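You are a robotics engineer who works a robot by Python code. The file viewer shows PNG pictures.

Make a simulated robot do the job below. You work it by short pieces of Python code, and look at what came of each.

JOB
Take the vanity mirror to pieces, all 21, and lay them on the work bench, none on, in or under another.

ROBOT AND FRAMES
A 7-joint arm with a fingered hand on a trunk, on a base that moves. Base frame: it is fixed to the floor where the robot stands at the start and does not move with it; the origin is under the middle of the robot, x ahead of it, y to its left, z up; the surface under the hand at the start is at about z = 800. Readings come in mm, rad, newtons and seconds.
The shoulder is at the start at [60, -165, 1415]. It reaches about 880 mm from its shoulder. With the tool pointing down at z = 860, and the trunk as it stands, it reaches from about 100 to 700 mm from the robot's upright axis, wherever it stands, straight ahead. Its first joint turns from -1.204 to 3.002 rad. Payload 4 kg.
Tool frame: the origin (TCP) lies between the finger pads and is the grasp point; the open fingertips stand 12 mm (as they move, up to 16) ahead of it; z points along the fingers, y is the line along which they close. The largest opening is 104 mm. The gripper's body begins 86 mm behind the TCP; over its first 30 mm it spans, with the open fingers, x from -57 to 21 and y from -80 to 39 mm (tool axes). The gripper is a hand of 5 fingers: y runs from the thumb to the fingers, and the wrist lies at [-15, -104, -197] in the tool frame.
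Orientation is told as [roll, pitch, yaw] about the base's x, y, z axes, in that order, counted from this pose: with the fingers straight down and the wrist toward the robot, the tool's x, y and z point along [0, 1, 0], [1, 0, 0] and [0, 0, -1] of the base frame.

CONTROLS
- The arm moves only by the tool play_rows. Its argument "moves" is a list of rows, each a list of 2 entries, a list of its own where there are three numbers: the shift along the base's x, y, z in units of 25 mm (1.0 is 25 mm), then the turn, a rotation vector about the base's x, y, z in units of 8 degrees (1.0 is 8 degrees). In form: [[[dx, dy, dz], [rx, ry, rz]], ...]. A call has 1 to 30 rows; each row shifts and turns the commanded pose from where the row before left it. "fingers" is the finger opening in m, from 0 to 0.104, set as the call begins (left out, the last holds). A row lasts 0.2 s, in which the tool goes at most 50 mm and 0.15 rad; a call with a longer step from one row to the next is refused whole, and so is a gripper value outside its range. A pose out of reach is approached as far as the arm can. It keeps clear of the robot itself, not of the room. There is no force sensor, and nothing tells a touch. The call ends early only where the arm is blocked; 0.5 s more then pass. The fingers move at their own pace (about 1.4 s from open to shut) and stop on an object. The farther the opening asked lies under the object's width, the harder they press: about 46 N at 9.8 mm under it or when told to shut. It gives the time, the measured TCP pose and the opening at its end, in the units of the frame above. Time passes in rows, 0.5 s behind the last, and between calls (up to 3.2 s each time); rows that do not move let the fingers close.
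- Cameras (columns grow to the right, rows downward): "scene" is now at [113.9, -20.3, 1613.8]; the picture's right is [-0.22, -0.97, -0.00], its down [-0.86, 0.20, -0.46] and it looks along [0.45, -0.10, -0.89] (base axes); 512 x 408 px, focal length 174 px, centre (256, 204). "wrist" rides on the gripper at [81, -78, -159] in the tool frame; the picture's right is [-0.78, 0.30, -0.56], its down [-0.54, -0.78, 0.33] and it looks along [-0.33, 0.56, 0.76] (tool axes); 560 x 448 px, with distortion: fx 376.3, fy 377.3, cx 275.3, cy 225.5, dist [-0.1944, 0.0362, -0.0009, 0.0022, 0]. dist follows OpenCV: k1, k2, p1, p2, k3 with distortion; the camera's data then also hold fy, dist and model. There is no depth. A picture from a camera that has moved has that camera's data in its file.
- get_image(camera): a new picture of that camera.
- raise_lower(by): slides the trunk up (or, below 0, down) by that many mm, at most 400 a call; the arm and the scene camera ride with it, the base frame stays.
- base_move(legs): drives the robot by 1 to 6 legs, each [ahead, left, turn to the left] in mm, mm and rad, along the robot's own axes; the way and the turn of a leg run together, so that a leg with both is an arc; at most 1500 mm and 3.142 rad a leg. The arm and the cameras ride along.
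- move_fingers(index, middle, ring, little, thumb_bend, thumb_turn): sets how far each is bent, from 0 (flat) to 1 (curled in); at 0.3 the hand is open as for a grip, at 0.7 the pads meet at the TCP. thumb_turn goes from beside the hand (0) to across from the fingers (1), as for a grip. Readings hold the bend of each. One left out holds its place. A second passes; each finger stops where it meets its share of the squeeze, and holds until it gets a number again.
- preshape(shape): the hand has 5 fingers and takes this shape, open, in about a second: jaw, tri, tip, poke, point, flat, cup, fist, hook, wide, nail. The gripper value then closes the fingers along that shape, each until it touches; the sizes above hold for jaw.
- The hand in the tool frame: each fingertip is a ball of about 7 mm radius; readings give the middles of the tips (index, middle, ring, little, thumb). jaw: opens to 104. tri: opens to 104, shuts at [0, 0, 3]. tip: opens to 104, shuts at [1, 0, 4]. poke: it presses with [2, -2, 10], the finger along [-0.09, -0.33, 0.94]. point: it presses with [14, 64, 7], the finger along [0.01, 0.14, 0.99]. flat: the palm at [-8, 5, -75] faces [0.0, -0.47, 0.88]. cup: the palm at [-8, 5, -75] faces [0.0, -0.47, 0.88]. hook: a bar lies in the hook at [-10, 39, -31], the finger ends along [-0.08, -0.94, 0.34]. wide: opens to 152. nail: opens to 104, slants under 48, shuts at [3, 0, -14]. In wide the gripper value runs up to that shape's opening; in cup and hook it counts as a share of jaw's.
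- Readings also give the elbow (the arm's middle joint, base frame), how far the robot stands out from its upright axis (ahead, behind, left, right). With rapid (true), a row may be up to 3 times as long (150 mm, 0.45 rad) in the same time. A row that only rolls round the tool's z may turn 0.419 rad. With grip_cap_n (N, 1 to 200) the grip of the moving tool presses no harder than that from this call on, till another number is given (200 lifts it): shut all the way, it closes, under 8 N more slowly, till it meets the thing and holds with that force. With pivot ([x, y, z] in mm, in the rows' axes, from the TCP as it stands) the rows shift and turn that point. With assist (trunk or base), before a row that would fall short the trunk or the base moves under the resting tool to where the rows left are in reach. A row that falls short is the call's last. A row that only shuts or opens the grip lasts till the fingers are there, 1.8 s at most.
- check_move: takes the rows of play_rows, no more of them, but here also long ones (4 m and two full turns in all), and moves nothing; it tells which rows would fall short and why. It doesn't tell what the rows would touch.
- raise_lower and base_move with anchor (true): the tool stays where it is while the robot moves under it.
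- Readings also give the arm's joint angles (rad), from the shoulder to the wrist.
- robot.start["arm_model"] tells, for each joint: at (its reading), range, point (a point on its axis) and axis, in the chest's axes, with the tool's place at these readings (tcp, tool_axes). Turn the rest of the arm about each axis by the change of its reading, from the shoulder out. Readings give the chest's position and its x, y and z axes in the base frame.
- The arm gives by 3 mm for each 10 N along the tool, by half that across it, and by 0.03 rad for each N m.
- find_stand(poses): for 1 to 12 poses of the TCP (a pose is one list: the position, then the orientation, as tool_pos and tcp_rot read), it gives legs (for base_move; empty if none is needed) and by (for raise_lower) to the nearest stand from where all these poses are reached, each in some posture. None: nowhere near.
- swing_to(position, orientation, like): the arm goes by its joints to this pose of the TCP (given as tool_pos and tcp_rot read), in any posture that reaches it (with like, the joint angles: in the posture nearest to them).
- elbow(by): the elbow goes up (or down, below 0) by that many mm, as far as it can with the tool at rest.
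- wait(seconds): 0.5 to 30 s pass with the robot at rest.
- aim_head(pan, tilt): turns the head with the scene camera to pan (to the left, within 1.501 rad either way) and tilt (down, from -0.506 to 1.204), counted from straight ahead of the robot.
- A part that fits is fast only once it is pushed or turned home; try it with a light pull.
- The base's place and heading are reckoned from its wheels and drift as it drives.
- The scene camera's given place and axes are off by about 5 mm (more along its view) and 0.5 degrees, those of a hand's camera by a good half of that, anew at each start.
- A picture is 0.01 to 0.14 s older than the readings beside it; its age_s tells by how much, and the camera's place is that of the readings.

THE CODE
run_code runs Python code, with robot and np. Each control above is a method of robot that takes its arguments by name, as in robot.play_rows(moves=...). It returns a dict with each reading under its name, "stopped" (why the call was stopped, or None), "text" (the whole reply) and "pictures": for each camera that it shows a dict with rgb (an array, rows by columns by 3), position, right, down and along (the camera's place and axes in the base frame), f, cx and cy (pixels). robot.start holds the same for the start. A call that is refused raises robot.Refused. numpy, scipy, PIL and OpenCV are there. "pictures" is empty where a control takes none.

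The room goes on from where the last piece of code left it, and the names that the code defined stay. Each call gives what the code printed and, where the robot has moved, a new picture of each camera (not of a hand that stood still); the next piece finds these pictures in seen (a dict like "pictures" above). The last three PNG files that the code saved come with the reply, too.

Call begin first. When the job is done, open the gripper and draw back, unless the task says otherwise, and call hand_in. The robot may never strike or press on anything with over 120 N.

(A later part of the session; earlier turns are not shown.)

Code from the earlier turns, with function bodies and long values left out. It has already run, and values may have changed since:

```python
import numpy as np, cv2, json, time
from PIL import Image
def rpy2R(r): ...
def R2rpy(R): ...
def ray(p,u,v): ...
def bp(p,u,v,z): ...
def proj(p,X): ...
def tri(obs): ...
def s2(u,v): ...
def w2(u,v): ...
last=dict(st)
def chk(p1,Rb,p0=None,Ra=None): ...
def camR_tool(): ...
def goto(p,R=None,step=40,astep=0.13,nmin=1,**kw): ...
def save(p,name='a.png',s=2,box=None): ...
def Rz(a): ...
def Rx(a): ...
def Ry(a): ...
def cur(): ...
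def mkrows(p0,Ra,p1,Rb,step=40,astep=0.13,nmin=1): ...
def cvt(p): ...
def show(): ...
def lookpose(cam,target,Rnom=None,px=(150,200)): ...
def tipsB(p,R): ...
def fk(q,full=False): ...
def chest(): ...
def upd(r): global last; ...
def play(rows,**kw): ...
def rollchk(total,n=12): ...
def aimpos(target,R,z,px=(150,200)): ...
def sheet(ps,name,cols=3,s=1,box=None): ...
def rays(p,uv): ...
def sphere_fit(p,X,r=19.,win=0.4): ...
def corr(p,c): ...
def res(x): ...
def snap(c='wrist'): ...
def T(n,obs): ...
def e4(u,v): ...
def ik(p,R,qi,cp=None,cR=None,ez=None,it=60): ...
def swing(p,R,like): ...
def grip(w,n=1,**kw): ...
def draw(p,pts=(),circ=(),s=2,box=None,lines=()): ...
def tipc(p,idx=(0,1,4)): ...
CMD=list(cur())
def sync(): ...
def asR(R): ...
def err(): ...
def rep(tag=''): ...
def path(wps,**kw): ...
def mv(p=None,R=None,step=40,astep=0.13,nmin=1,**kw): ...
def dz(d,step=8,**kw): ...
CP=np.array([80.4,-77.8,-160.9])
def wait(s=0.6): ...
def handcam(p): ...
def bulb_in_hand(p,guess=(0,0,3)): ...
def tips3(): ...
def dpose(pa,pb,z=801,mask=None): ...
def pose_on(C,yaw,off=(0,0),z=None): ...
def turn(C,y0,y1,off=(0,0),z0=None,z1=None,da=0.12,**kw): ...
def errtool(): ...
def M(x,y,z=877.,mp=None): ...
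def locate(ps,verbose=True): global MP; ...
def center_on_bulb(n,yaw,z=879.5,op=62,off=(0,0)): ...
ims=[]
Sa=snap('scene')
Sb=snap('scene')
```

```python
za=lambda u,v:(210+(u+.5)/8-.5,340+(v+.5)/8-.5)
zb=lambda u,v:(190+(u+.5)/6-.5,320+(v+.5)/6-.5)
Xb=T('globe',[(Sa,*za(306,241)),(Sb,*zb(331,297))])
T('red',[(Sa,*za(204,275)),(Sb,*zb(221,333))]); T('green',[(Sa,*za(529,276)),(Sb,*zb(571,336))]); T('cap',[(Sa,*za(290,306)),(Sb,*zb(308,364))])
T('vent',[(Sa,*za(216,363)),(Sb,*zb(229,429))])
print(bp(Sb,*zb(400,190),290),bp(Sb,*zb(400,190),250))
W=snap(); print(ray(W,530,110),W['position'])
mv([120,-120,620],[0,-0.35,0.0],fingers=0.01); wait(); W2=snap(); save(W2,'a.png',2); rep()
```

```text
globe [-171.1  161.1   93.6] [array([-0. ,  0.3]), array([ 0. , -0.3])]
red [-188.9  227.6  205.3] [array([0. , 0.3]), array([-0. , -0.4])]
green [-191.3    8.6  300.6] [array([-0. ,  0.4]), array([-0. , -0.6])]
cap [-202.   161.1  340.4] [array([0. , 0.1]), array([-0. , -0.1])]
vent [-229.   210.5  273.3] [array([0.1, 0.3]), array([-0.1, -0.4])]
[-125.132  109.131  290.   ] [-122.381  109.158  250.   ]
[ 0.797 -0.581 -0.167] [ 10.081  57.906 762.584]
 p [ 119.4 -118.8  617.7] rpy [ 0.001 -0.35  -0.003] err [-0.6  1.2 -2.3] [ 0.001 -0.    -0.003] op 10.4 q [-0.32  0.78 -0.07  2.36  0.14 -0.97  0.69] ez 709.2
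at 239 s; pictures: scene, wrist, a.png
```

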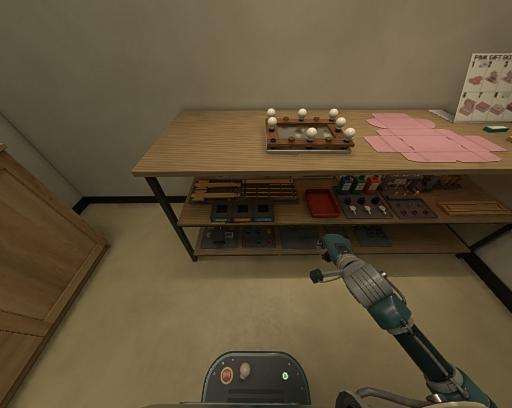

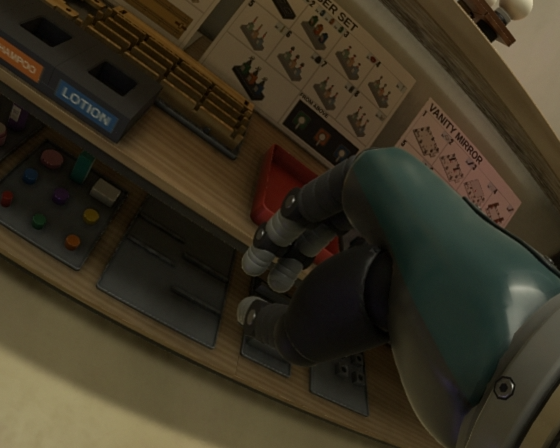

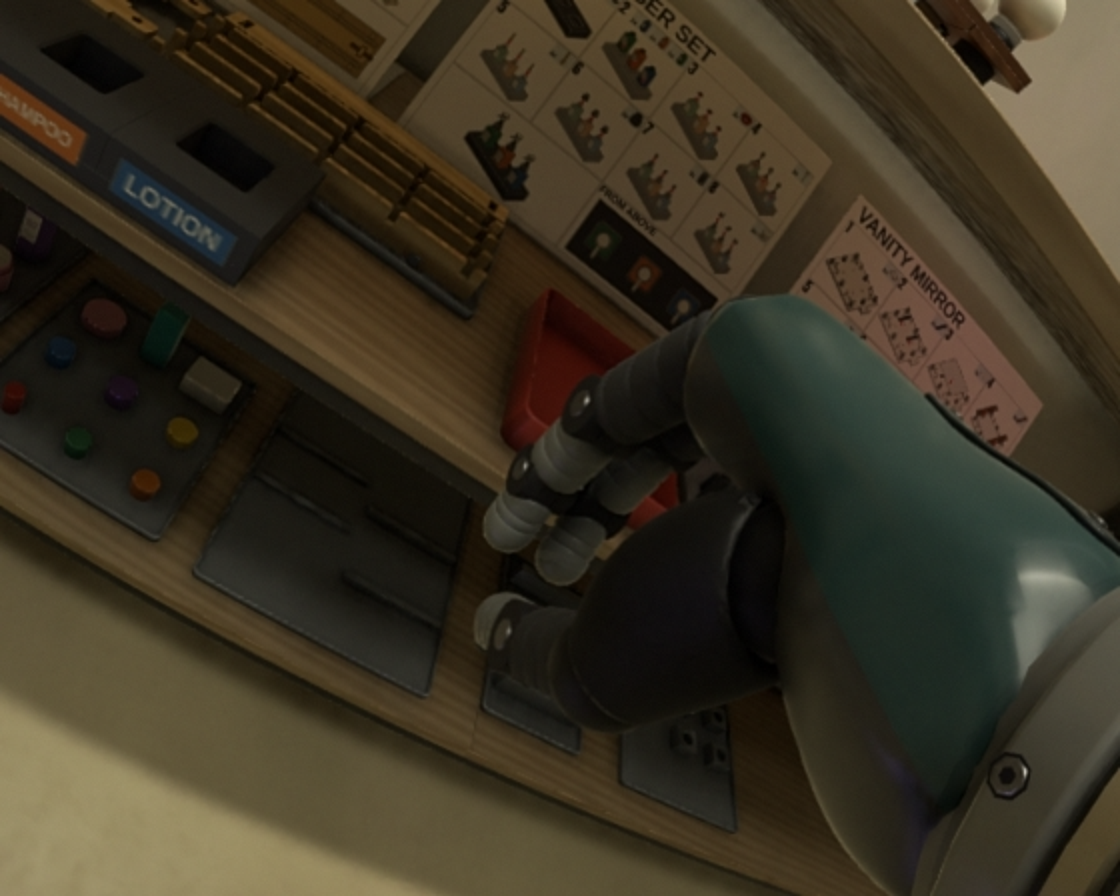

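```python
Xs=T('sheetTL',[(W,540,52),(W2,*w2(862,196))])
print(bp(W2,*w2(1041,407),Xs[2]))
tg=Xs+[0,-150,-100]
for cam in [[110,-330,680],[100,-400,680],[90,-300,670]]:
    p,R=lookpose(cam,tg,rpy2R([0,-0.8,0.3]),px=(210,150)); print(p,R2rpy(R),tipsB(p,R).max(0)); print(chk(p,R)['text'][:200])
```

```text
sheetTL [ 851.9 -439.   692.8] [array([ 6.7, -0.4]), array([-6.1,  1.5])]
[ 1044.133 -1072.939   692.848]
[ 253.375 -450.131  621.535] [-0.068 -0.762 -0.189] [ 266. -444.  662.]
every row is in reach
fingertips at the last pose, as now bent (base frame): [[103.0, -510.0, 629.0], [93.0, -525.0, 630.0], [40.0, -508.0, 660.0], [30.0, -514.0, 664.0], [82.0, -508.0, 612.0]]
[ 253.486 -506.452  620.707] [-0.055 -0.762 -0.109] [ 265. -499.  661.]
every row is in reach
fingertips at the last pose, as now bent (base frame): [[84.0, -562.0, 628.0], [75.0, -577.0, 629.0], [21.0, -565.0, 659.0], [11.0, -572.0, 663.0], [63.0, -562.0, 612.0]]
[ 230.992 -424.162  614.224] [-0.068 -0.778 -0.215] [ 244. -418.  654.]
every row is in reach
fingertips at the last pose, as now bent (base frame): [[91.0, -479.0, 621.0], [80.0, -493.0, 623.0], [27.0, -474.0, 651.0], [17.0, -480.0, 656.0], [70.0, -476.0, 605.0]]
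at 239 s; pictures: scene, wrist
```

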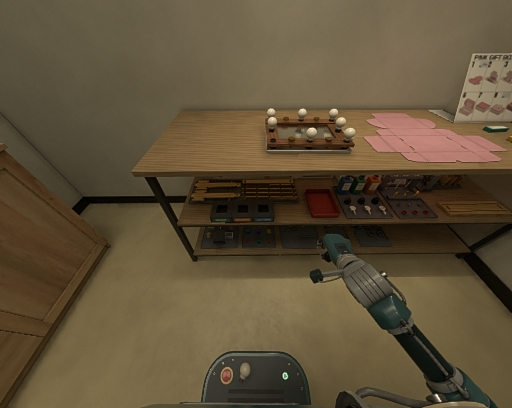

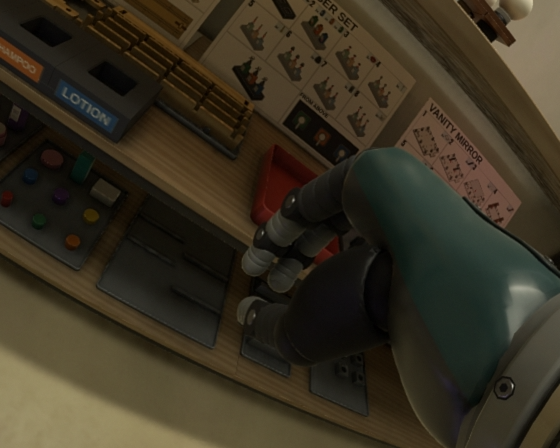

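```python
p,R=lookpose([110,-420,690],[850,-590,600],rpy2R([0,-0.8,0.2]),px=(215,140)); print(p,R2rpy(R))
mv(p,R); wait(); rep()
G=[snap() for _ in range(5)]
def rectify(ps,O,ex,ey,w,h,res=4,gam=0.7):
    out=[]
    vv,uu=np.mgrid[0:int(h*res),0:int(w*res)]
    X=np.array(O,float)+uu.reshape(-1,1)/res*np.array(ex)+vv.reshape(-1,1)/res*np.array(ey)
    for p in ps:
        uv=proj(p,X).astype(np.float32)
        out.append(cv2.remap(p['rgb'],uv[:,0].reshape(uu.shape),uv[:,1].reshape(uu.shape),cv2.INTER_CUBIC).astype(float))
    im=np.mean(out,0); return np.clip(255*(im/np.percentile(im,99.5))**gam,0,255).astype(np.uint8)
Image.fromarray(rectify(G,[850,-400,730],[0,-1,0],[0,0,-1],440,320,3.2)).save('a.png')
```

```text
[ 262.97  -523.04   623.753] [-0.03  -0.73  -0.113]
 p [ 264.5 -527.8  620.5] rpy [-0.03  -0.731 -0.117] err [ 1.5 -4.8 -3.3] [-0.    -0.001 -0.004] op 10.4 q [ 0.35  1.21 -0.62  0.94  0.45  0.35  0.87] ez 830.9
at 243 s; pictures: scene, wrist, a.png
```

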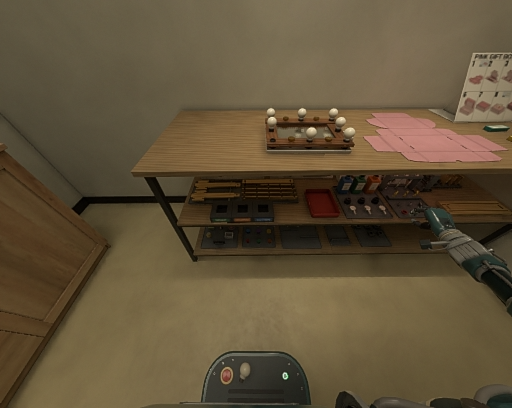

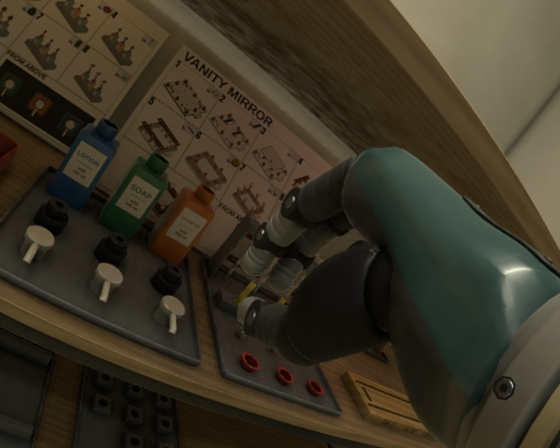

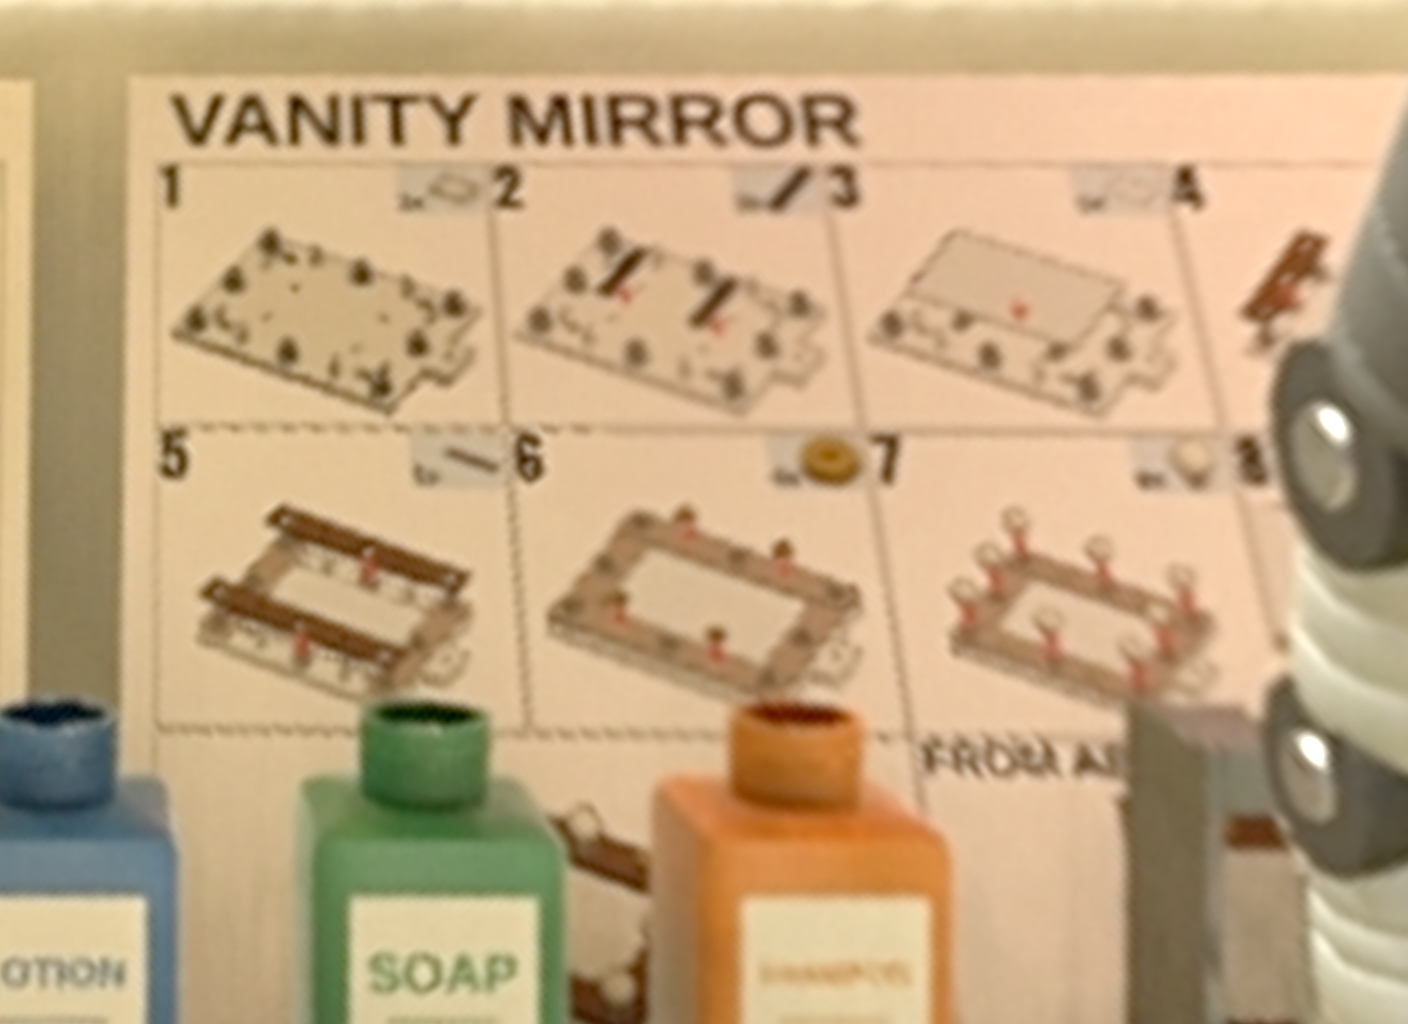

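```python
p,R=lookpose([110,-470,690],[850,-760,620],rpy2R([0,-0.75,0.0]),px=(200,140)); print(p,R2rpy(R)); print(chk(p,R)['text'][:200])
mv(p,R); wait(); rep()
G2=[snap() for _ in range(5)]
Image.fromarray(rectify(G2,[850,-560,730],[0,-1,0],[0,0,-1],420,320,3.2)).save('a.png')
```

```text
[ 245.215 -600.206  633.707] [-0.05  -0.782 -0.277]
every row is in reach
fingertips at the last pose, as now bent (base frame): [[44.0, -645.0, 641.0], [34.0, -658.0, 643.0], [-19.0, -637.0, 671.0], [-29.0, -642.0, 675.0], [25.0, -640.0, 625.0]]
 p [ 246.7 -605.1  632.3] rpy [-0.053 -0.778 -0.279] err [ 1.5 -4.9 -1.4] [-0.001  0.005 -0.005] op 10.4 q [ 0.38  1.17 -0.55  0.76  0.47  0.35  0.82] ez 821.8
at 245 s; pictures: scene, wrist, a.png
```

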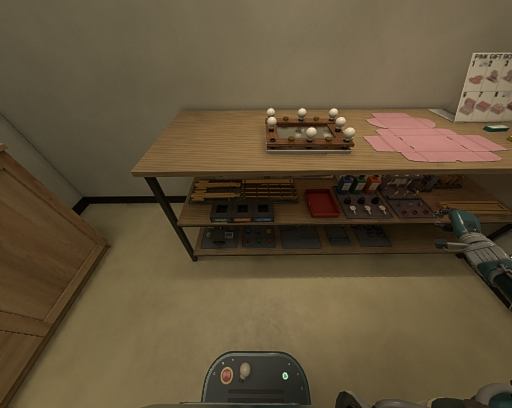

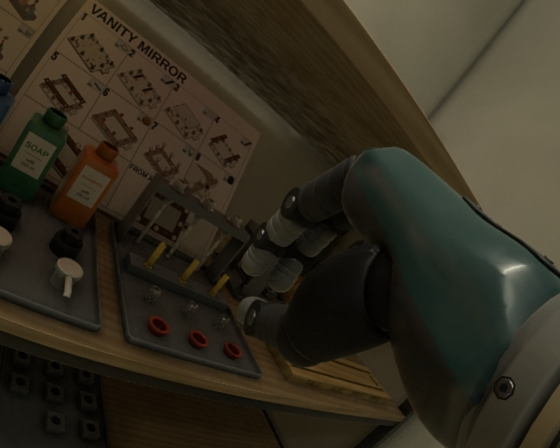

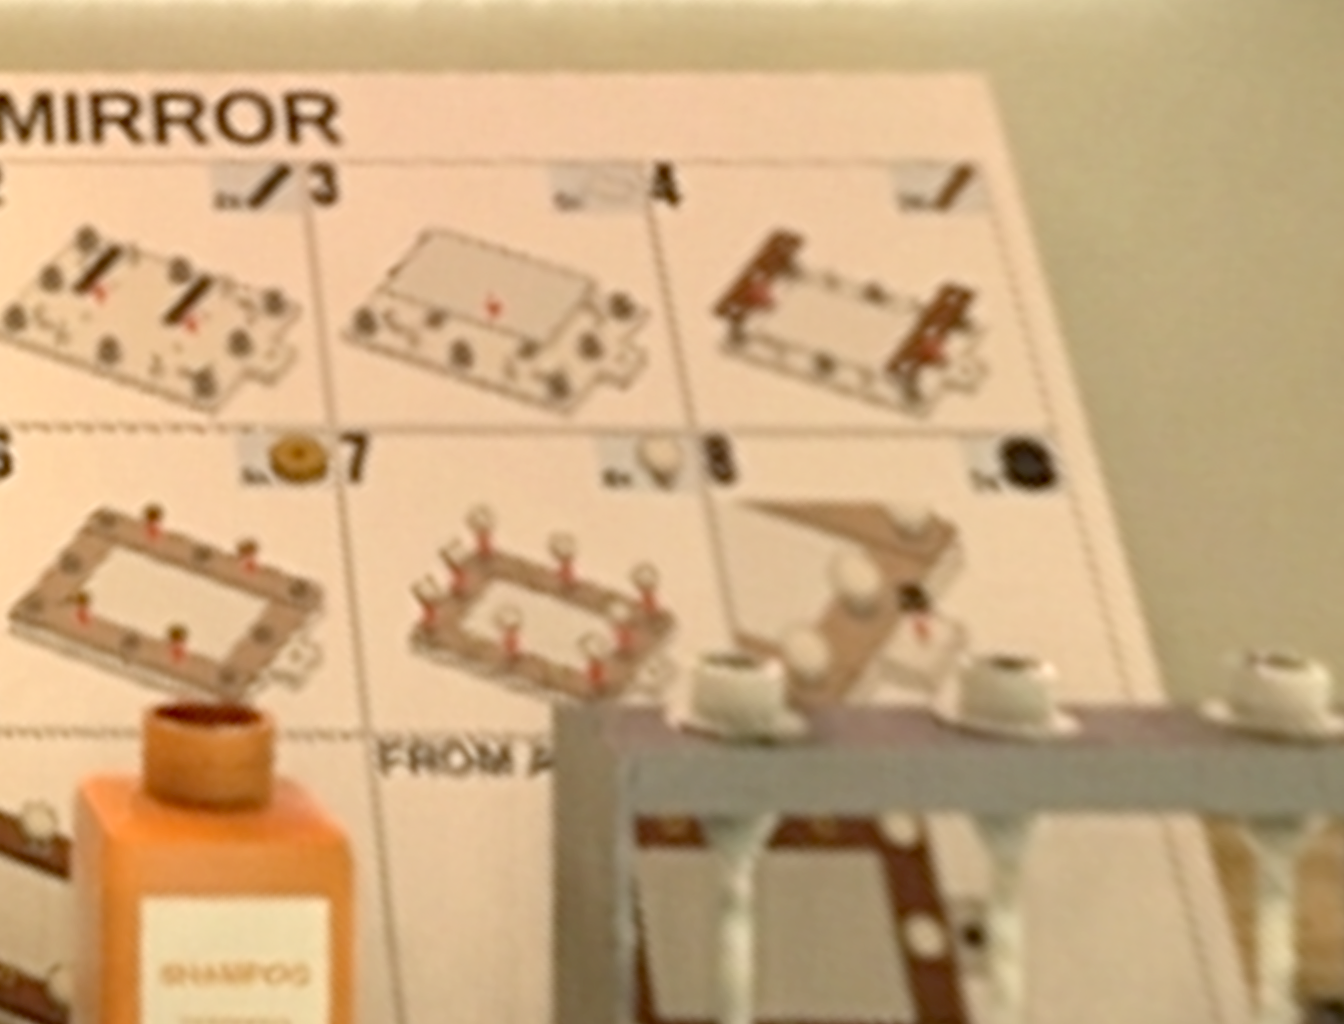

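```python
mv([120,-200,600],[0,-0.3,0.0]); mv([60,-60,520],[0,0,0.3]); rep()
for yaw in [1.2,1.6,2.0,2.4]:
    p0,Ra=cur(); Rb=rpy2R([0,0,yaw])
    rows=mkrows(p0,Ra,[-60,100,400],Rb,100,0.3)+mkrows(np.array([-60,100,400.]),Rb,[-171,161,330],Rb,50,0.3)+mkrows(np.array([-171,161,330.]),Rb,[-171,161,250],Rb,20,0.3)
    print(yaw,len(rows),robot.check_move(moves=rows)['text'].split('\n')[0])
```

```text
p [ 59.1 -61.1 517.7] rpy [-0.006 -0.002  0.297] err [-0.9 -1.1 -2.3] [-0.005 -0.004 -0.003] op 10.4 q [-0.19  0.84 -0.37  2.24  0.37 -1.04  0.48] ez 715.9
1.2 12 would fall short: row 12 (row 12: the arm would meet the robot's body; short by 4.0 mm and 0.0 rad; no clear posture reaches the last pose from here; it does with the base -141.0 mm ahead and 141.0 to the left; with assist the robot looks for a place from which the rows are in reach)
1.6 13 would fall short: row 13 (row 13: the arm would meet the robot's body; short by 4.0 mm and 0.0 rad; no clear posture reaches the last pose from here; it does with the base -141.0 mm ahead and 141.0 to the left; with assist the robot looks for a place from which the rows are in reach)
2.0 14 would fall short: row 14 (row 14: the arm would meet the robot's body; short by 4.0 mm and 0.0 rad; no clear posture reaches the last pose from here; it does with the base -141.0 mm ahead and 141.0 to the left; with assist the robot looks for a place from which the rows are in reach)
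2.4 16 would fall short: row 16 (row 16: the arm would meet the robot's body; short by 4.0 mm and 0.0 rad; no clear posture reaches the last pose from here; it does with the base -141.0 mm ahead and 141.0 to the left; with assist the robot looks for a place from which the rows are in reach)
at 250 s; pictures: scene, wrist
```

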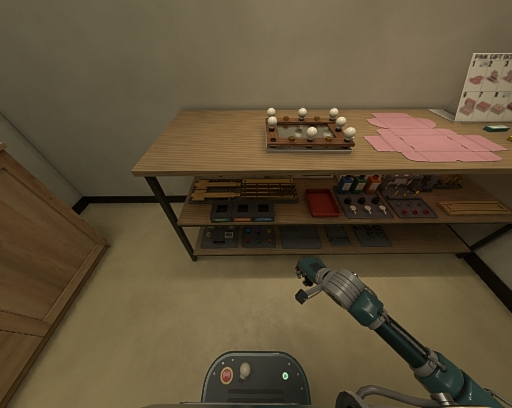

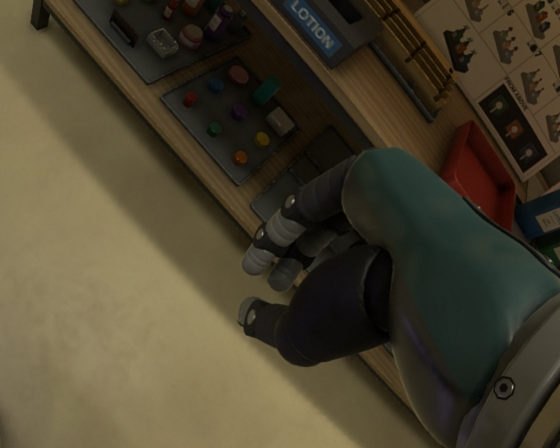

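```python
path([([-60,100,420],[0,0,1.8]),([-130,150,380],[0,0,2.0])],fingers=0.06); wait(); rep()
D1=snap(); save(D1,'a.png',2); print(proj(D1,[-171,161,248]))
```

```text
p [-128.1  148.5  380.4] rpy [-0.003 -0.001  2.   ] err [ 1.9 -1.5  0.4] [ 0.002 -0.002 -0.   ] op 57.9 q [ 0.24  0.59 -1.28  1.85  0.95 -0.94 -1.02] ez 664.0
[[155.677 272.947]]
at 254 s; pictures: scene, wrist, a.png
```

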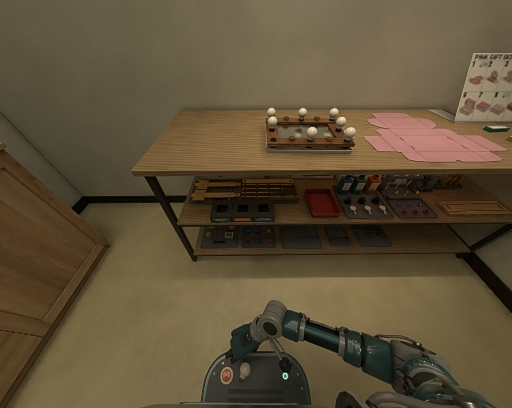

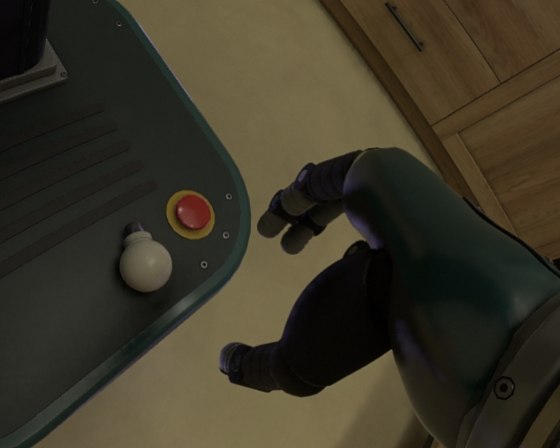

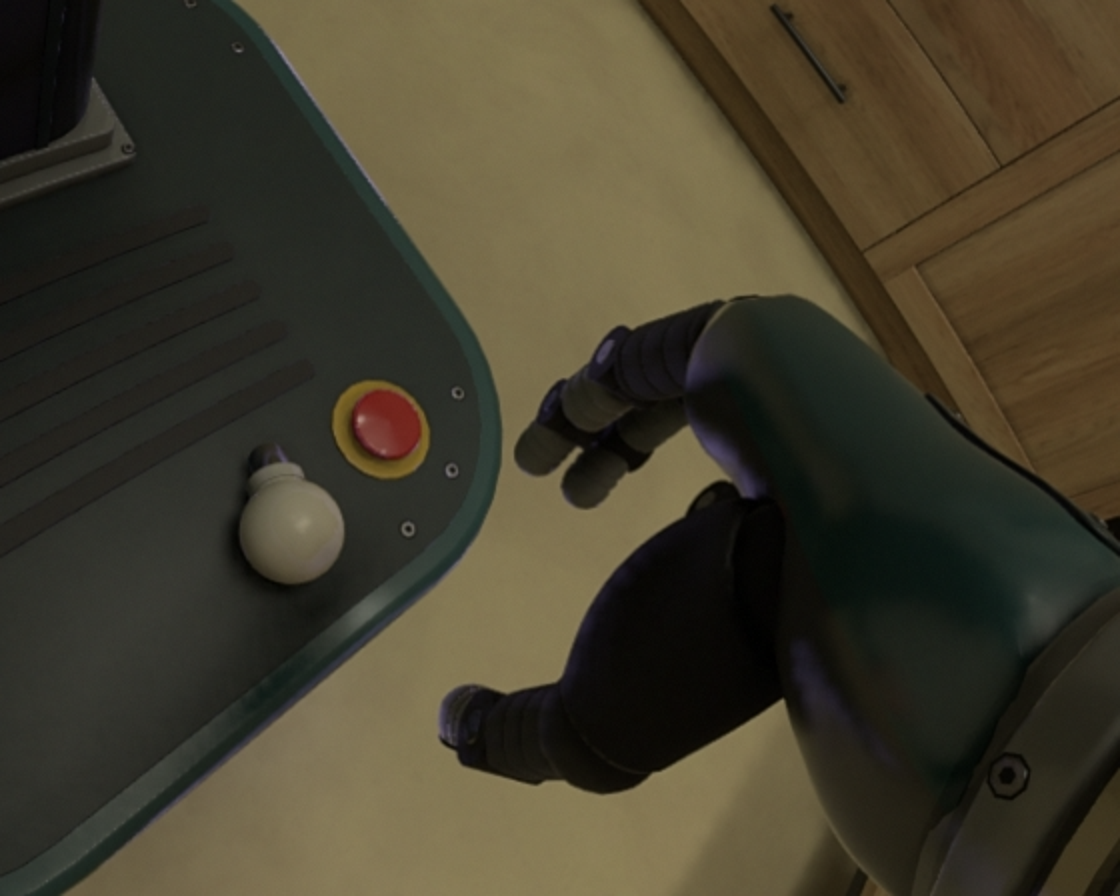

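```python
X=bp(D1,146,265,248); o1=sphere_fit(D1,X,19.8); print(o1, D1['position']+ray(D1,*o1[0])*19.8/np.sin(o1[1]))
mv([-150,90,340],[0,0,1.2]); wait(); rep(); D2=snap()
o2=sphere_fit(D2,X,19.8); print(o2, D2['position']+ray(D2,*o2[0])*19.8/np.sin(o2[1]))
mv([-175,160,330],[0,0,1.7]); wait(); rep(); D3=snap()
o3=sphere_fit(D3,X,19.8); print(o3, D3['position']+ray(D3,*o3[0])*19.8/np.sin(o3[1]))
Xb=T('globe',[(D1,*o1[0]),(D2,*o2[0]),(D3,*o3[0])])
g=lambda p:np.clip(255*(p['rgb']/255.)**0.6,0,255).astype(np.uint8)
sheet([g(D1),g(D2),g(D3)],'a.png',3,2.5,(60,120,300,400))
```

```text
(array([145.553, 265.142]), np.float64(0.06669283545615572), np.int64(63)) [-180.292  152.064  263.216]
 p [-152.    87.7  340.5] rpy [-0.002  0.004  1.2  ] err [-2.  -2.3  0.5] [-0.004 -0.     0.   ] op 57.9 q [-0.31  0.67 -0.89  1.89  0.38 -0.56 -0.38] ez 680.3
(array([172.379, 216.575]), np.float64(0.07300289760457113), np.int64(66)) [-179.48   153.705  262.046]
 p [-175.3  157.7  330.3] rpy [-0.006  0.003  1.701] err [-0.3 -2.3  0.3] [-0.002 -0.006  0.001] op 57.9 q [ 0.01  0.57 -1.24  1.78  0.62 -0.7  -0.74] ez 646.0
(array([198.935, 312.904]), np.float64(0.07914402991932304), np.int64(64)) [-182.141  152.859  262.254]
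globe [-180.5  153.3  261.4] [array([ 0.4, -0.6]), array([-1.8,  0.5]), array([1.7, 1. ])]
at 258 s; pictures: scene, wrist, a.png
```

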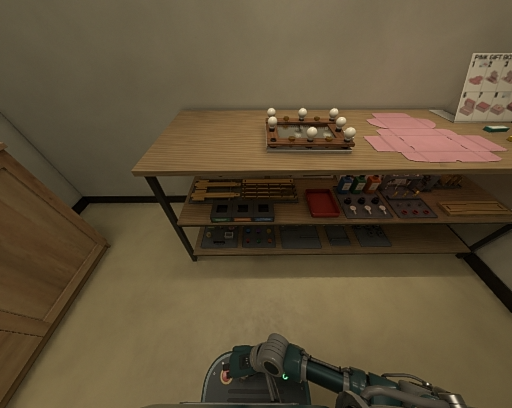

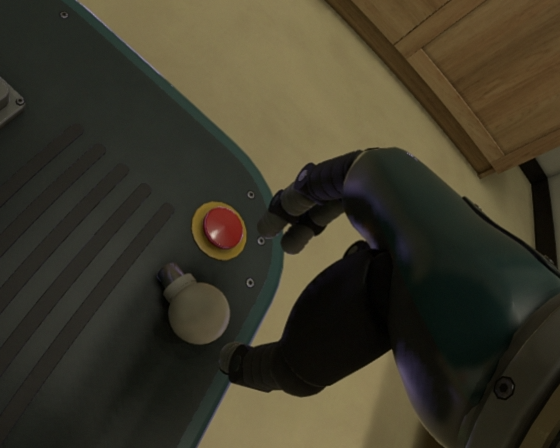

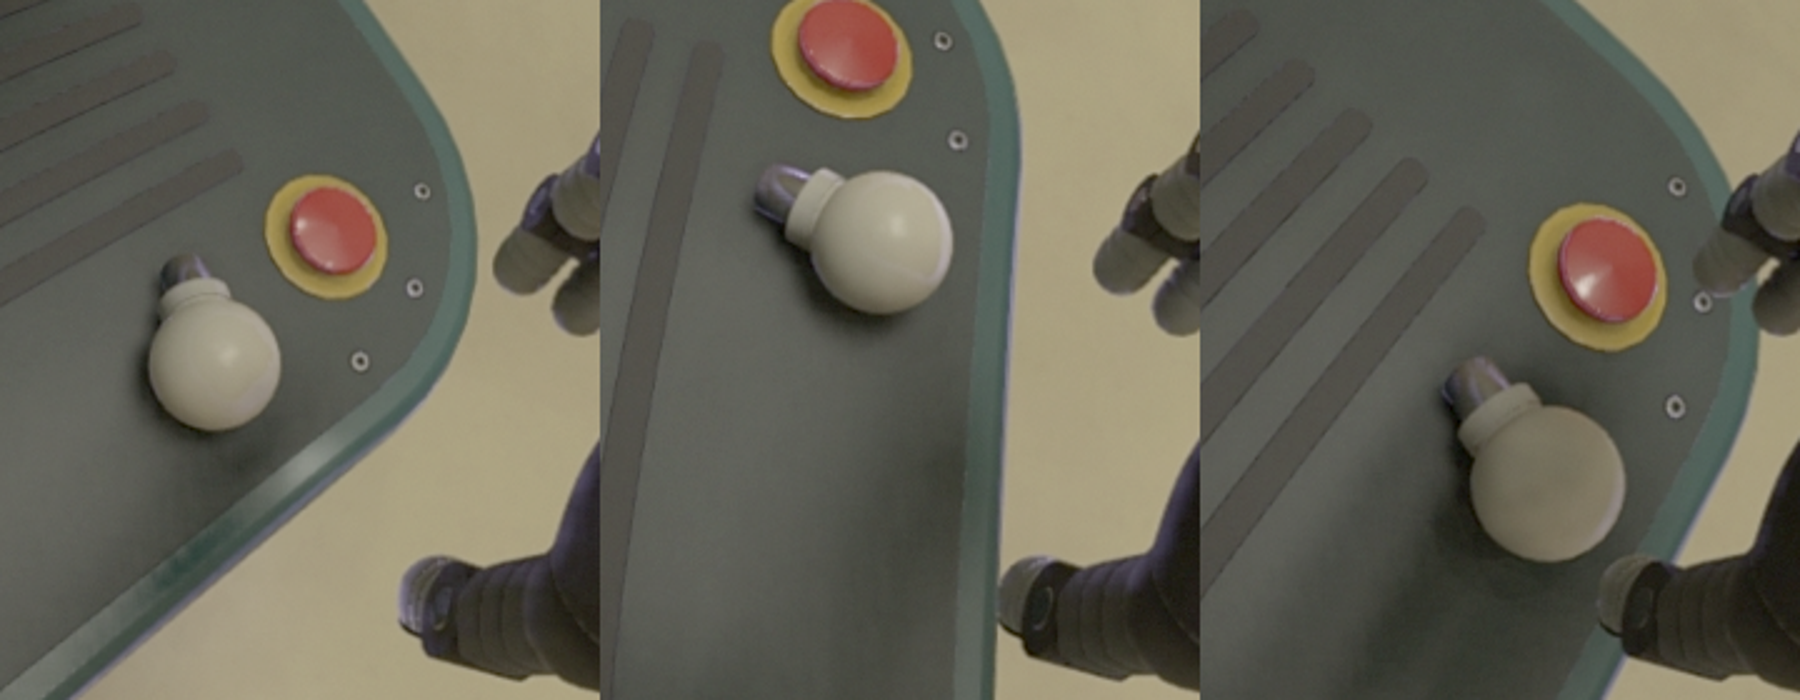

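```python
z3=lambda k,u,v:(60+(u-600*k+.5)/2.5-.5,120+(v+.5)/2.5-.5)
Xc=T('cap',[(D1,*z3(0,181,259)),(D2,*z3(1,762,188)),(D3,*z3(2,1462,373))])
T('red',[(D1,*z3(0,334,230)),(D2,*z3(1,848,42)),(D3,*z3(2,1609,268))])
T('screw',[(D1,*z3(0,360,361)),(D2,*z3(1,957,140)),(D3,*z3(2,1675,406))])
a=np.arctan2(*(Xc-Xb)[[1,0]]); print(a, np.linalg.norm(Xc-Xb))
yaw=a-np.pi/2; print(yaw)
mv([Xb[0],Xb[1],300],[0,0,yaw],fingers=0.056,step=20); wait(); rep()
p=snap(); h=handcam(p); gg=CMD[1].T@(Xb-CMD[0]); o=sphere_fit(h,gg,19.8); d=ray(h,*o[0]); X=CP+d*(gg[2]-CP[2])/d[2]; print(gg,X,CP+d*19.8/np.sin(o[1]))
print(robot.check_move(moves=mkrows(CMD[0],CMD[1],CMD[0]+[0,0,-43],CMD[1],10))['text'])
```

```text
cap [-214.5  166.8  252.2] [array([-1. ,  0.7]), array([-1.2, -1.5]), array([1.3, 0.7])]
red [-195.8  224.3  248.8] [array([ 0.3, -0.5]), array([-1.6,  0.3]), array([1.4, 1. ])]
screw [-152.3  205.4  241.3] [array([ 0.2, -0.3]), array([-1.5,  0.1]), array([1.3, 0.9])]
2.762026084001511 37.696542900136095
1.1912297572066146
 p [-181.4  151.1  299.6] rpy [-0.001 -0.004  1.19 ] err [-0.8 -2.2 -0.4] [ 0.003 -0.002 -0.001] op 55.9 q [-0.37  0.45 -0.9   1.71  0.22 -0.51 -0.38] ez 649.2
[ 0.     0.    38.564] [-0.7    2.702 38.564] [ 0.196  1.812 36.359]
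every row is in reach
fingertips at the last pose, as now bent (base frame): [[-103.0, 235.0, 252.0], [-91.0, 224.0, 253.0], [-107.0, 182.0, 312.0], [-99.0, 174.0, 318.0], [-144.0, 176.0, 253.0]]
at 260 s; pictures: scene, wrist
```

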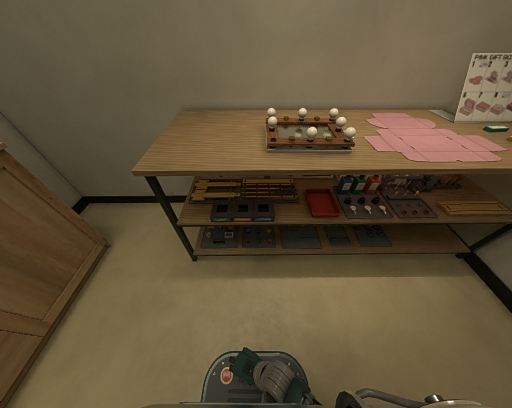

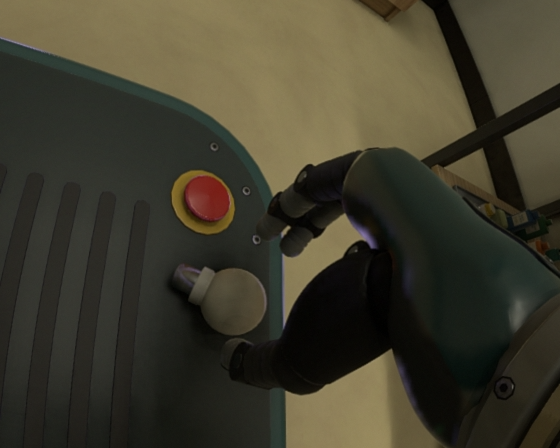

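```python
c=CMD[0]+CMD[1]@np.array([X[0]-0.7,X[1]-0.5,0])
mv([c[0],c[1],275],step=10); mv([c[0],c[1],257.5],step=5); wait(); rep()
p=snap(); print(bulb_in_hand(p,(0,0,-4))); P=[p]
grip(42,n=2,grip_cap_n=6); P.append(snap())
grip(31,n=3,grip_cap_n=6); wait(); rep(); print(tips3()); P.append(snap())
dz(6,step=2); wait(); rep(); print(tips3()); P.append(snap())
sheet([g(p) for p in P],'a.png',4,2.5,(170,200,350,390))
```

```text
p [-181.4  153.1  257.5] rpy [-0.001 -0.004  1.19 ] err [-3.  -1.7  0. ] [ 0.003 -0.002 -0.001] op 55.9 q [-0.3   0.41 -0.95  1.53  0.26 -0.4  -0.41] ez 638.2
(array([ 1.2, -0.4, -5.5]), np.int64(44), array([269.2, 290.3]))
 p [-181.4  153.   257.5] rpy [-0.001 -0.004  1.19 ] err [-3.  -1.8  0. ] [ 0.003 -0.002 -0.001] op 32.7 q [-0.3   0.41 -0.95  1.53  0.26 -0.4  -0.41] ez 638.2
[[7.9, 22.0, 4.1], [-9.3, 22.3, 4.2], [0.7, -25.5, 3.2]]
 p [-179.9  153.2  263.2] rpy [-0.001 -0.004  1.19 ] err [-1.5 -1.6 -0.3] [ 0.003 -0.002 -0.001] op 32.7 q [-0.31  0.41 -0.94  1.56  0.25 -0.42 -0.4 ] ez 638.2
[[7.9, 22.0, 4.1], [-9.3, 22.3, 4.2], [0.7, -25.5, 3.2]]
at 268 s; pictures: scene, wrist, a.png
```

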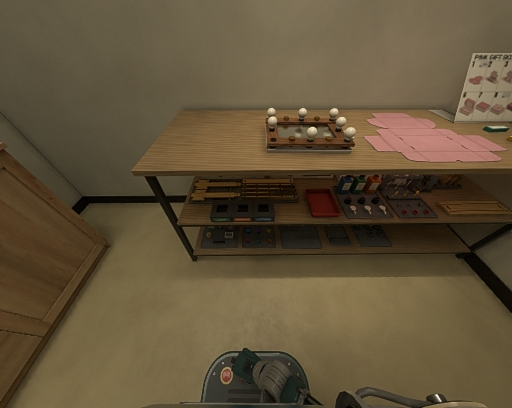

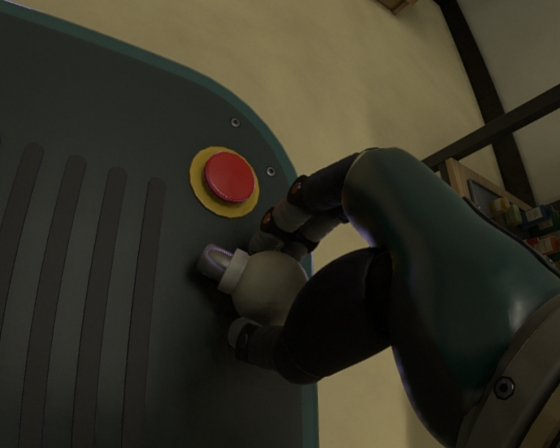

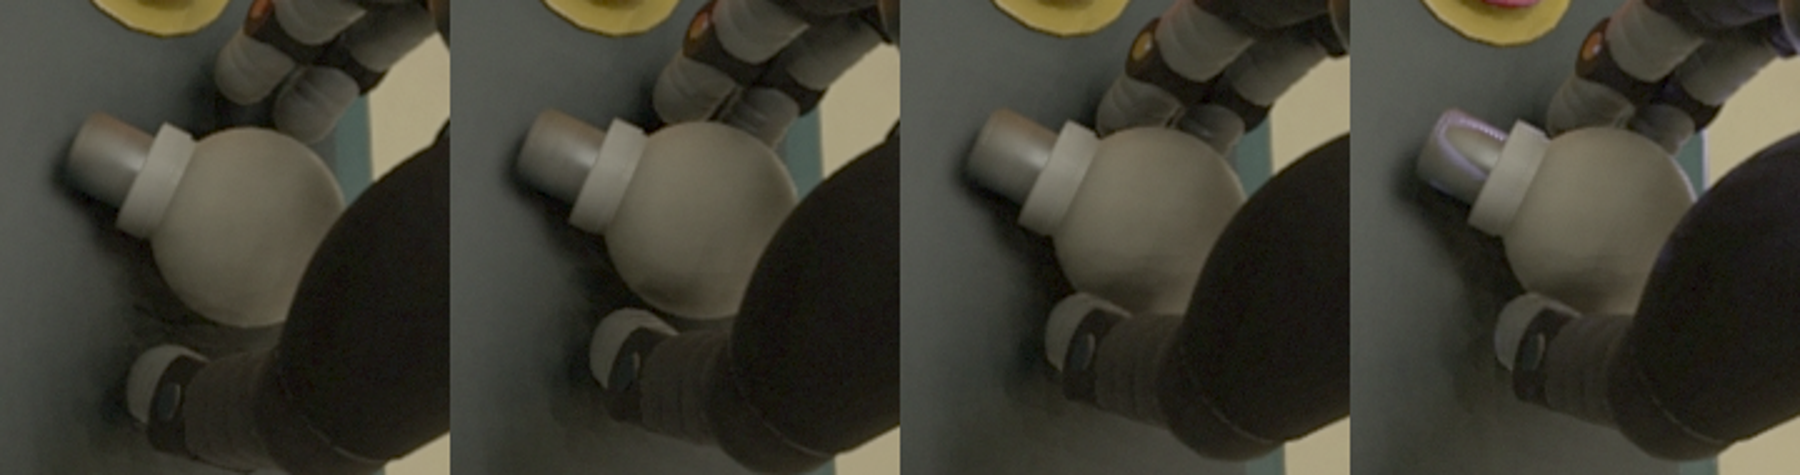

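```python
def shift(pa,pb,box):
    x0,y0,x1,y1=box
    a=cv2.cvtColor(pa['rgb'],cv2.COLOR_RGB2GRAY).astype(np.float32); b=cv2.cvtColor(pb['rgb'],cv2.COLOR_RGB2GRAY).astype(np.float32)
    r=cv2.matchTemplate(b[y0-8:y1+8,x0-8:x1+8],a[y0:y1,x0:x1],cv2.TM_CCOEFF_NORMED); j,i=np.unravel_index(r.argmax(),r.shape); return i-8,j-8,round(float(r.max()),2)
P=[snap()]
wait(10); P.append(snap()); print(last['opening'])
for k in range(3): dz(6,step=6); dz(-6,step=6)
wait(5); P.append(snap()); print(last['opening'],tips3())
sheet([g(p) for p in P],'a.png',3,3,(170,200,350,390))
print([shift(P[0],p,(215,245,280,320)) for p in P])
```

```text
31.6
33.3 [[9.5, 22.5, 2.7], [-8.9, 23.1, 3.8], [-0.4, -24.9, 2.7]]
[(np.int64(0), np.int64(0), 1.0), (np.int64(0), np.int64(-1), 0.99), (np.int64(3), np.int64(0), 0.98)]
at 288 s; pictures: scene, wrist, a.png
```

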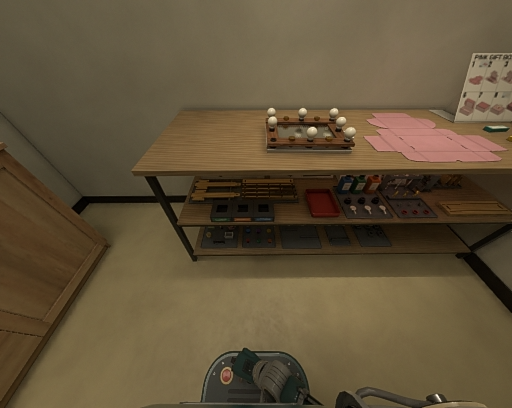

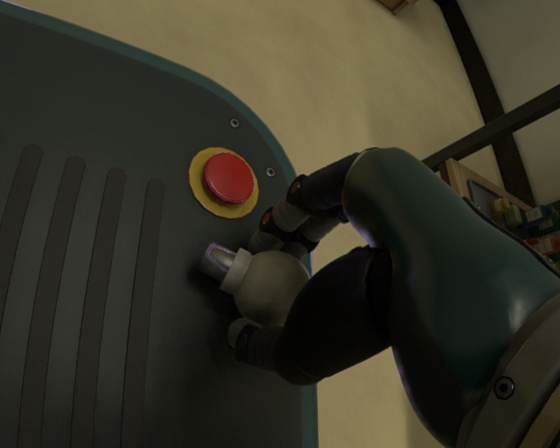

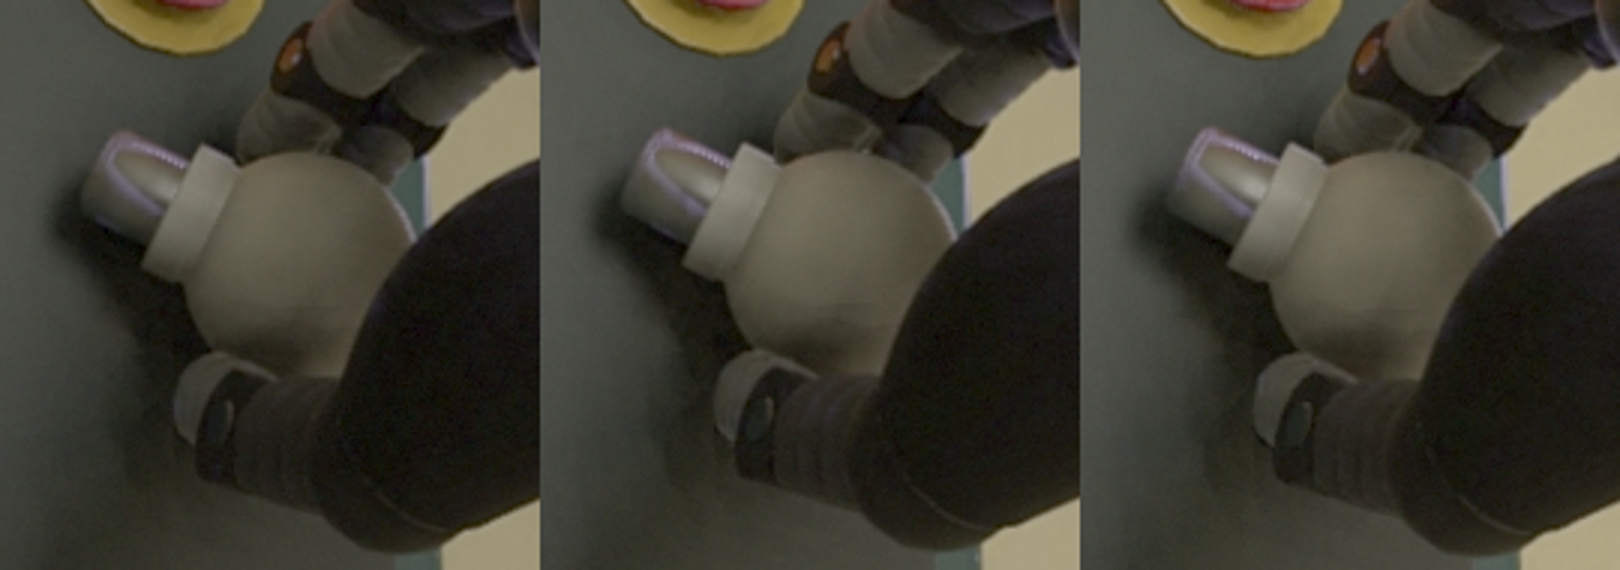

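```python
dz(-3,step=3); 
P2=[]
for k in range(4):
    wait(4); p=snap(); P2.append(p); print(last['opening'],tips3(),shift(P[0],p,(215,245,280,320)),shift(P[0],p,(228,318,262,362)))
    if abs(shift(P[0],p,(215,245,280,320))[0])>6: break
sheet([g(p) for p in P2],'a.png',4,2.5,(170,200,350,390))
```

```text
30.1 [[9.1, 22.2, 3.6], [-8.9, 23.1, 3.8], [-0.1, -25.9, 3.7]] (np.int64(0), np.int64(1), 0.98) (np.int64(-1), np.int64(1), 0.92)
30.1 [[9.1, 22.2, 3.6], [-8.9, 23.1, 3.8], [-0.1, -25.9, 3.7]] (np.int64(0), np.int64(1), 0.98) (np.int64(-1), np.int64(1), 0.92)
30.1 [[9.1, 22.2, 3.6], [-8.9, 23.1, 3.8], [-0.1, -25.9, 3.7]] (np.int64(0), np.int64(1), 0.98) (np.int64(-1), np.int64(1), 0.92)
30.1 [[9.1, 22.2, 3.6], [-8.9, 23.1, 3.8], [-0.1, -25.9, 3.7]] (np.int64(0), np.int64(1), 0.98) (np.int64(-1), np.int64(1), 0.92)
at 305 s; pictures: scene, wrist, a.png
```

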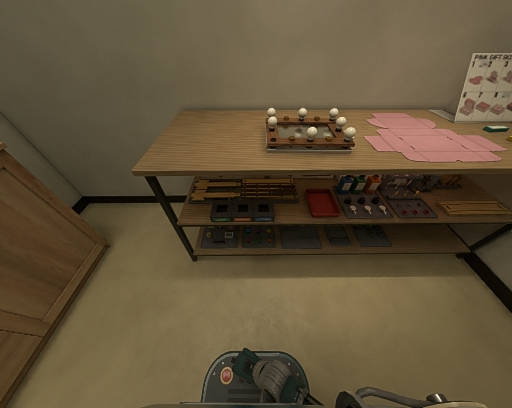

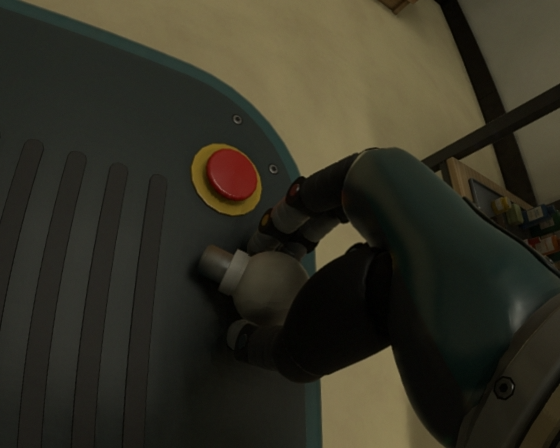

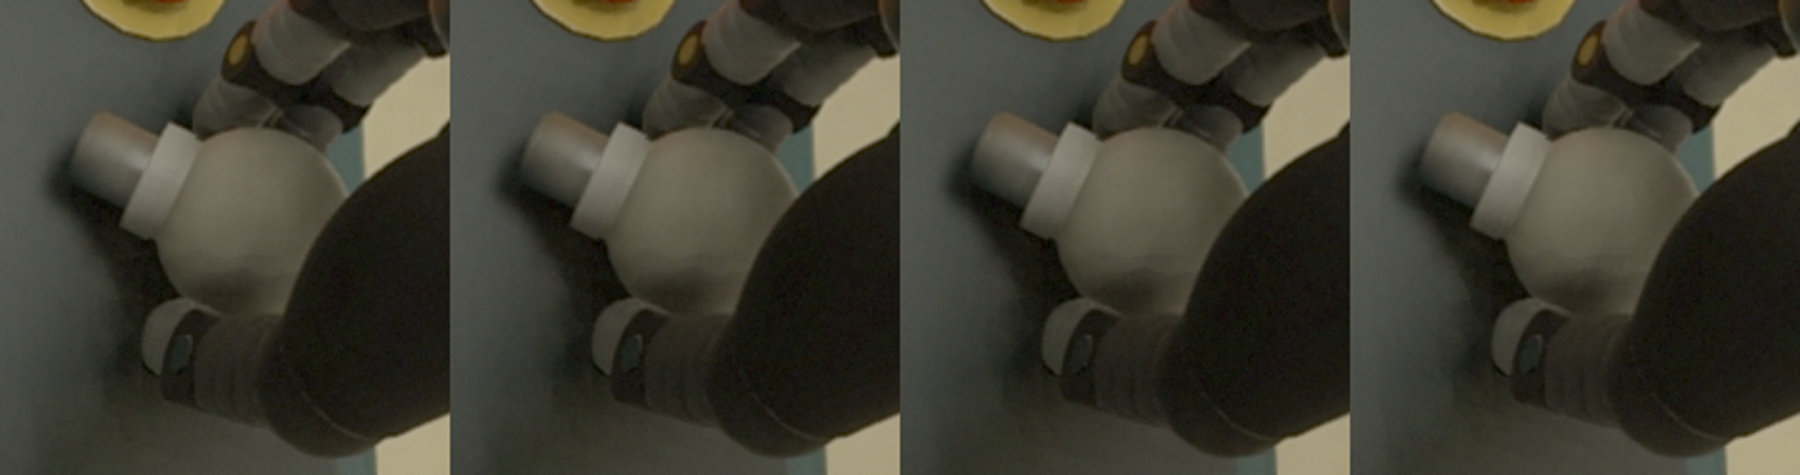

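```python
print('leg foot',bp(Sb,196,261,0),bp(Sb,460,257,0), T('foot',[(Sb,196,261),(Sa,206,282)]))
def held(tag=''):
    p=snap(); print(tag,last['opening'],tips3(),shift(P[0],p,(230,262,290,320))); return p
mv(CMD[0]+[0,0,20],step=5); mv(CMD[0]+[30,0,70],step=12); held('up')
r=upd(robot.raise_lower(by=400)); wait(); sync(); p=held('trunk'); rep()
print(chk([60,230,960],rpy2R([0,0,0.5]))['text'])
```

```text
foot [407.1 550.5 -42.6] [array([-0.6,  0.3]), array([ 0.5, -0.3])]
leg foot [388.501 531.438   0.   ] [  400.083 -1358.746     0.   ] [407.061 550.474 -42.591]
up 30.1 [[9.1, 22.2, 3.6], [-8.9, 23.1, 3.8], [-0.1, -25.9, 3.7]] (np.int64(7), np.int64(-6), 0.74)
trunk 30.1 [[9.1, 22.2, 3.6], [-8.9, 23.1, 3.8], [-0.1, -25.9, 3.7]] (np.int64(8), np.int64(-5), 0.7)
 p [-148.8  152.8  748.5] rpy [-0.001 -0.004  1.19 ] err [0. 0. 0.] [0. 0. 0.] op 30.1 q [-0.34  0.48 -0.87  1.89  0.25 -0.69 -0.37] ez 1045.8
every row is in reach
fingertips at the last pose, as now bent (base frame): [[152.0, 209.0, 957.0], [156.0, 192.0, 957.0], [129.0, 171.0, 1018.0], [130.0, 159.0, 1025.0], [107.0, 193.0, 957.0]]
at 315 s; pictures: scene, wrist
```

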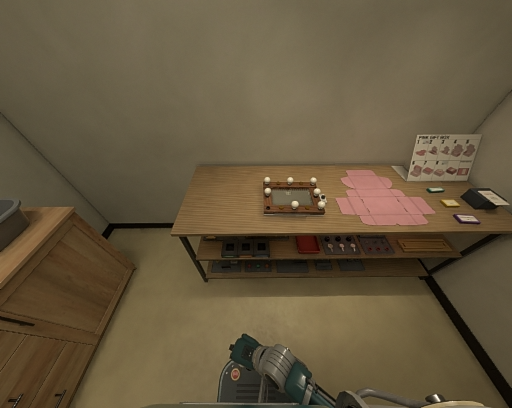

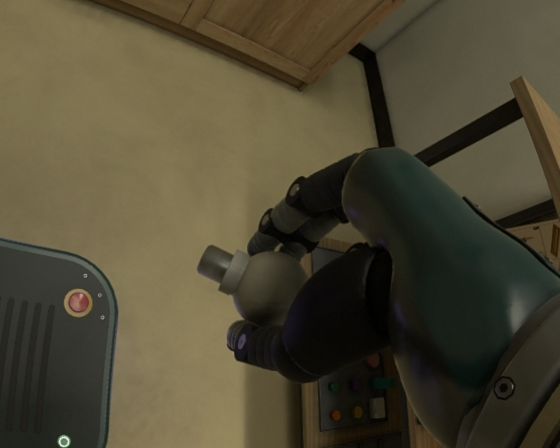

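```python
path([([-40,130,860],[0,0,0.7],dict(step=18,astep=0.08)),([150,160,960],[0,0,0.2],dict(step=20,astep=0.08))]); rep(); 
r=upd(robot.base_move(legs=[[420,0,0]])); wait(); sync(); rep(); print(last['robot x, y, heading'],chest()[0],tips3())
```

```text
p [147.6 159.3 961.1] rpy [0.003 0.002 0.205] err [-2.4 -0.7  1.1] [0.003 0.003 0.005] op 30.0 q [ 0.35  0.2  -0.8   1.96  0.02 -1.52  0.65] ez 1035.6
 p [579.7 158.9 960.8] rpy [0.003 0.003 0.207] err [0. 0. 0.] [0. 0. 0.] op 30.0 q [ 0.35  0.2  -0.8   1.95  0.02 -1.52  0.65] ez 1037.8
[141.4, 69.2, -0.351] [ 112.166  110.215 1345.1  ] [[9.1, 22.2, 3.6], [-8.9, 23.1, 3.8], [-0.1, -25.9, 3.7]]
at 323 s; pictures: scene, wrist
```

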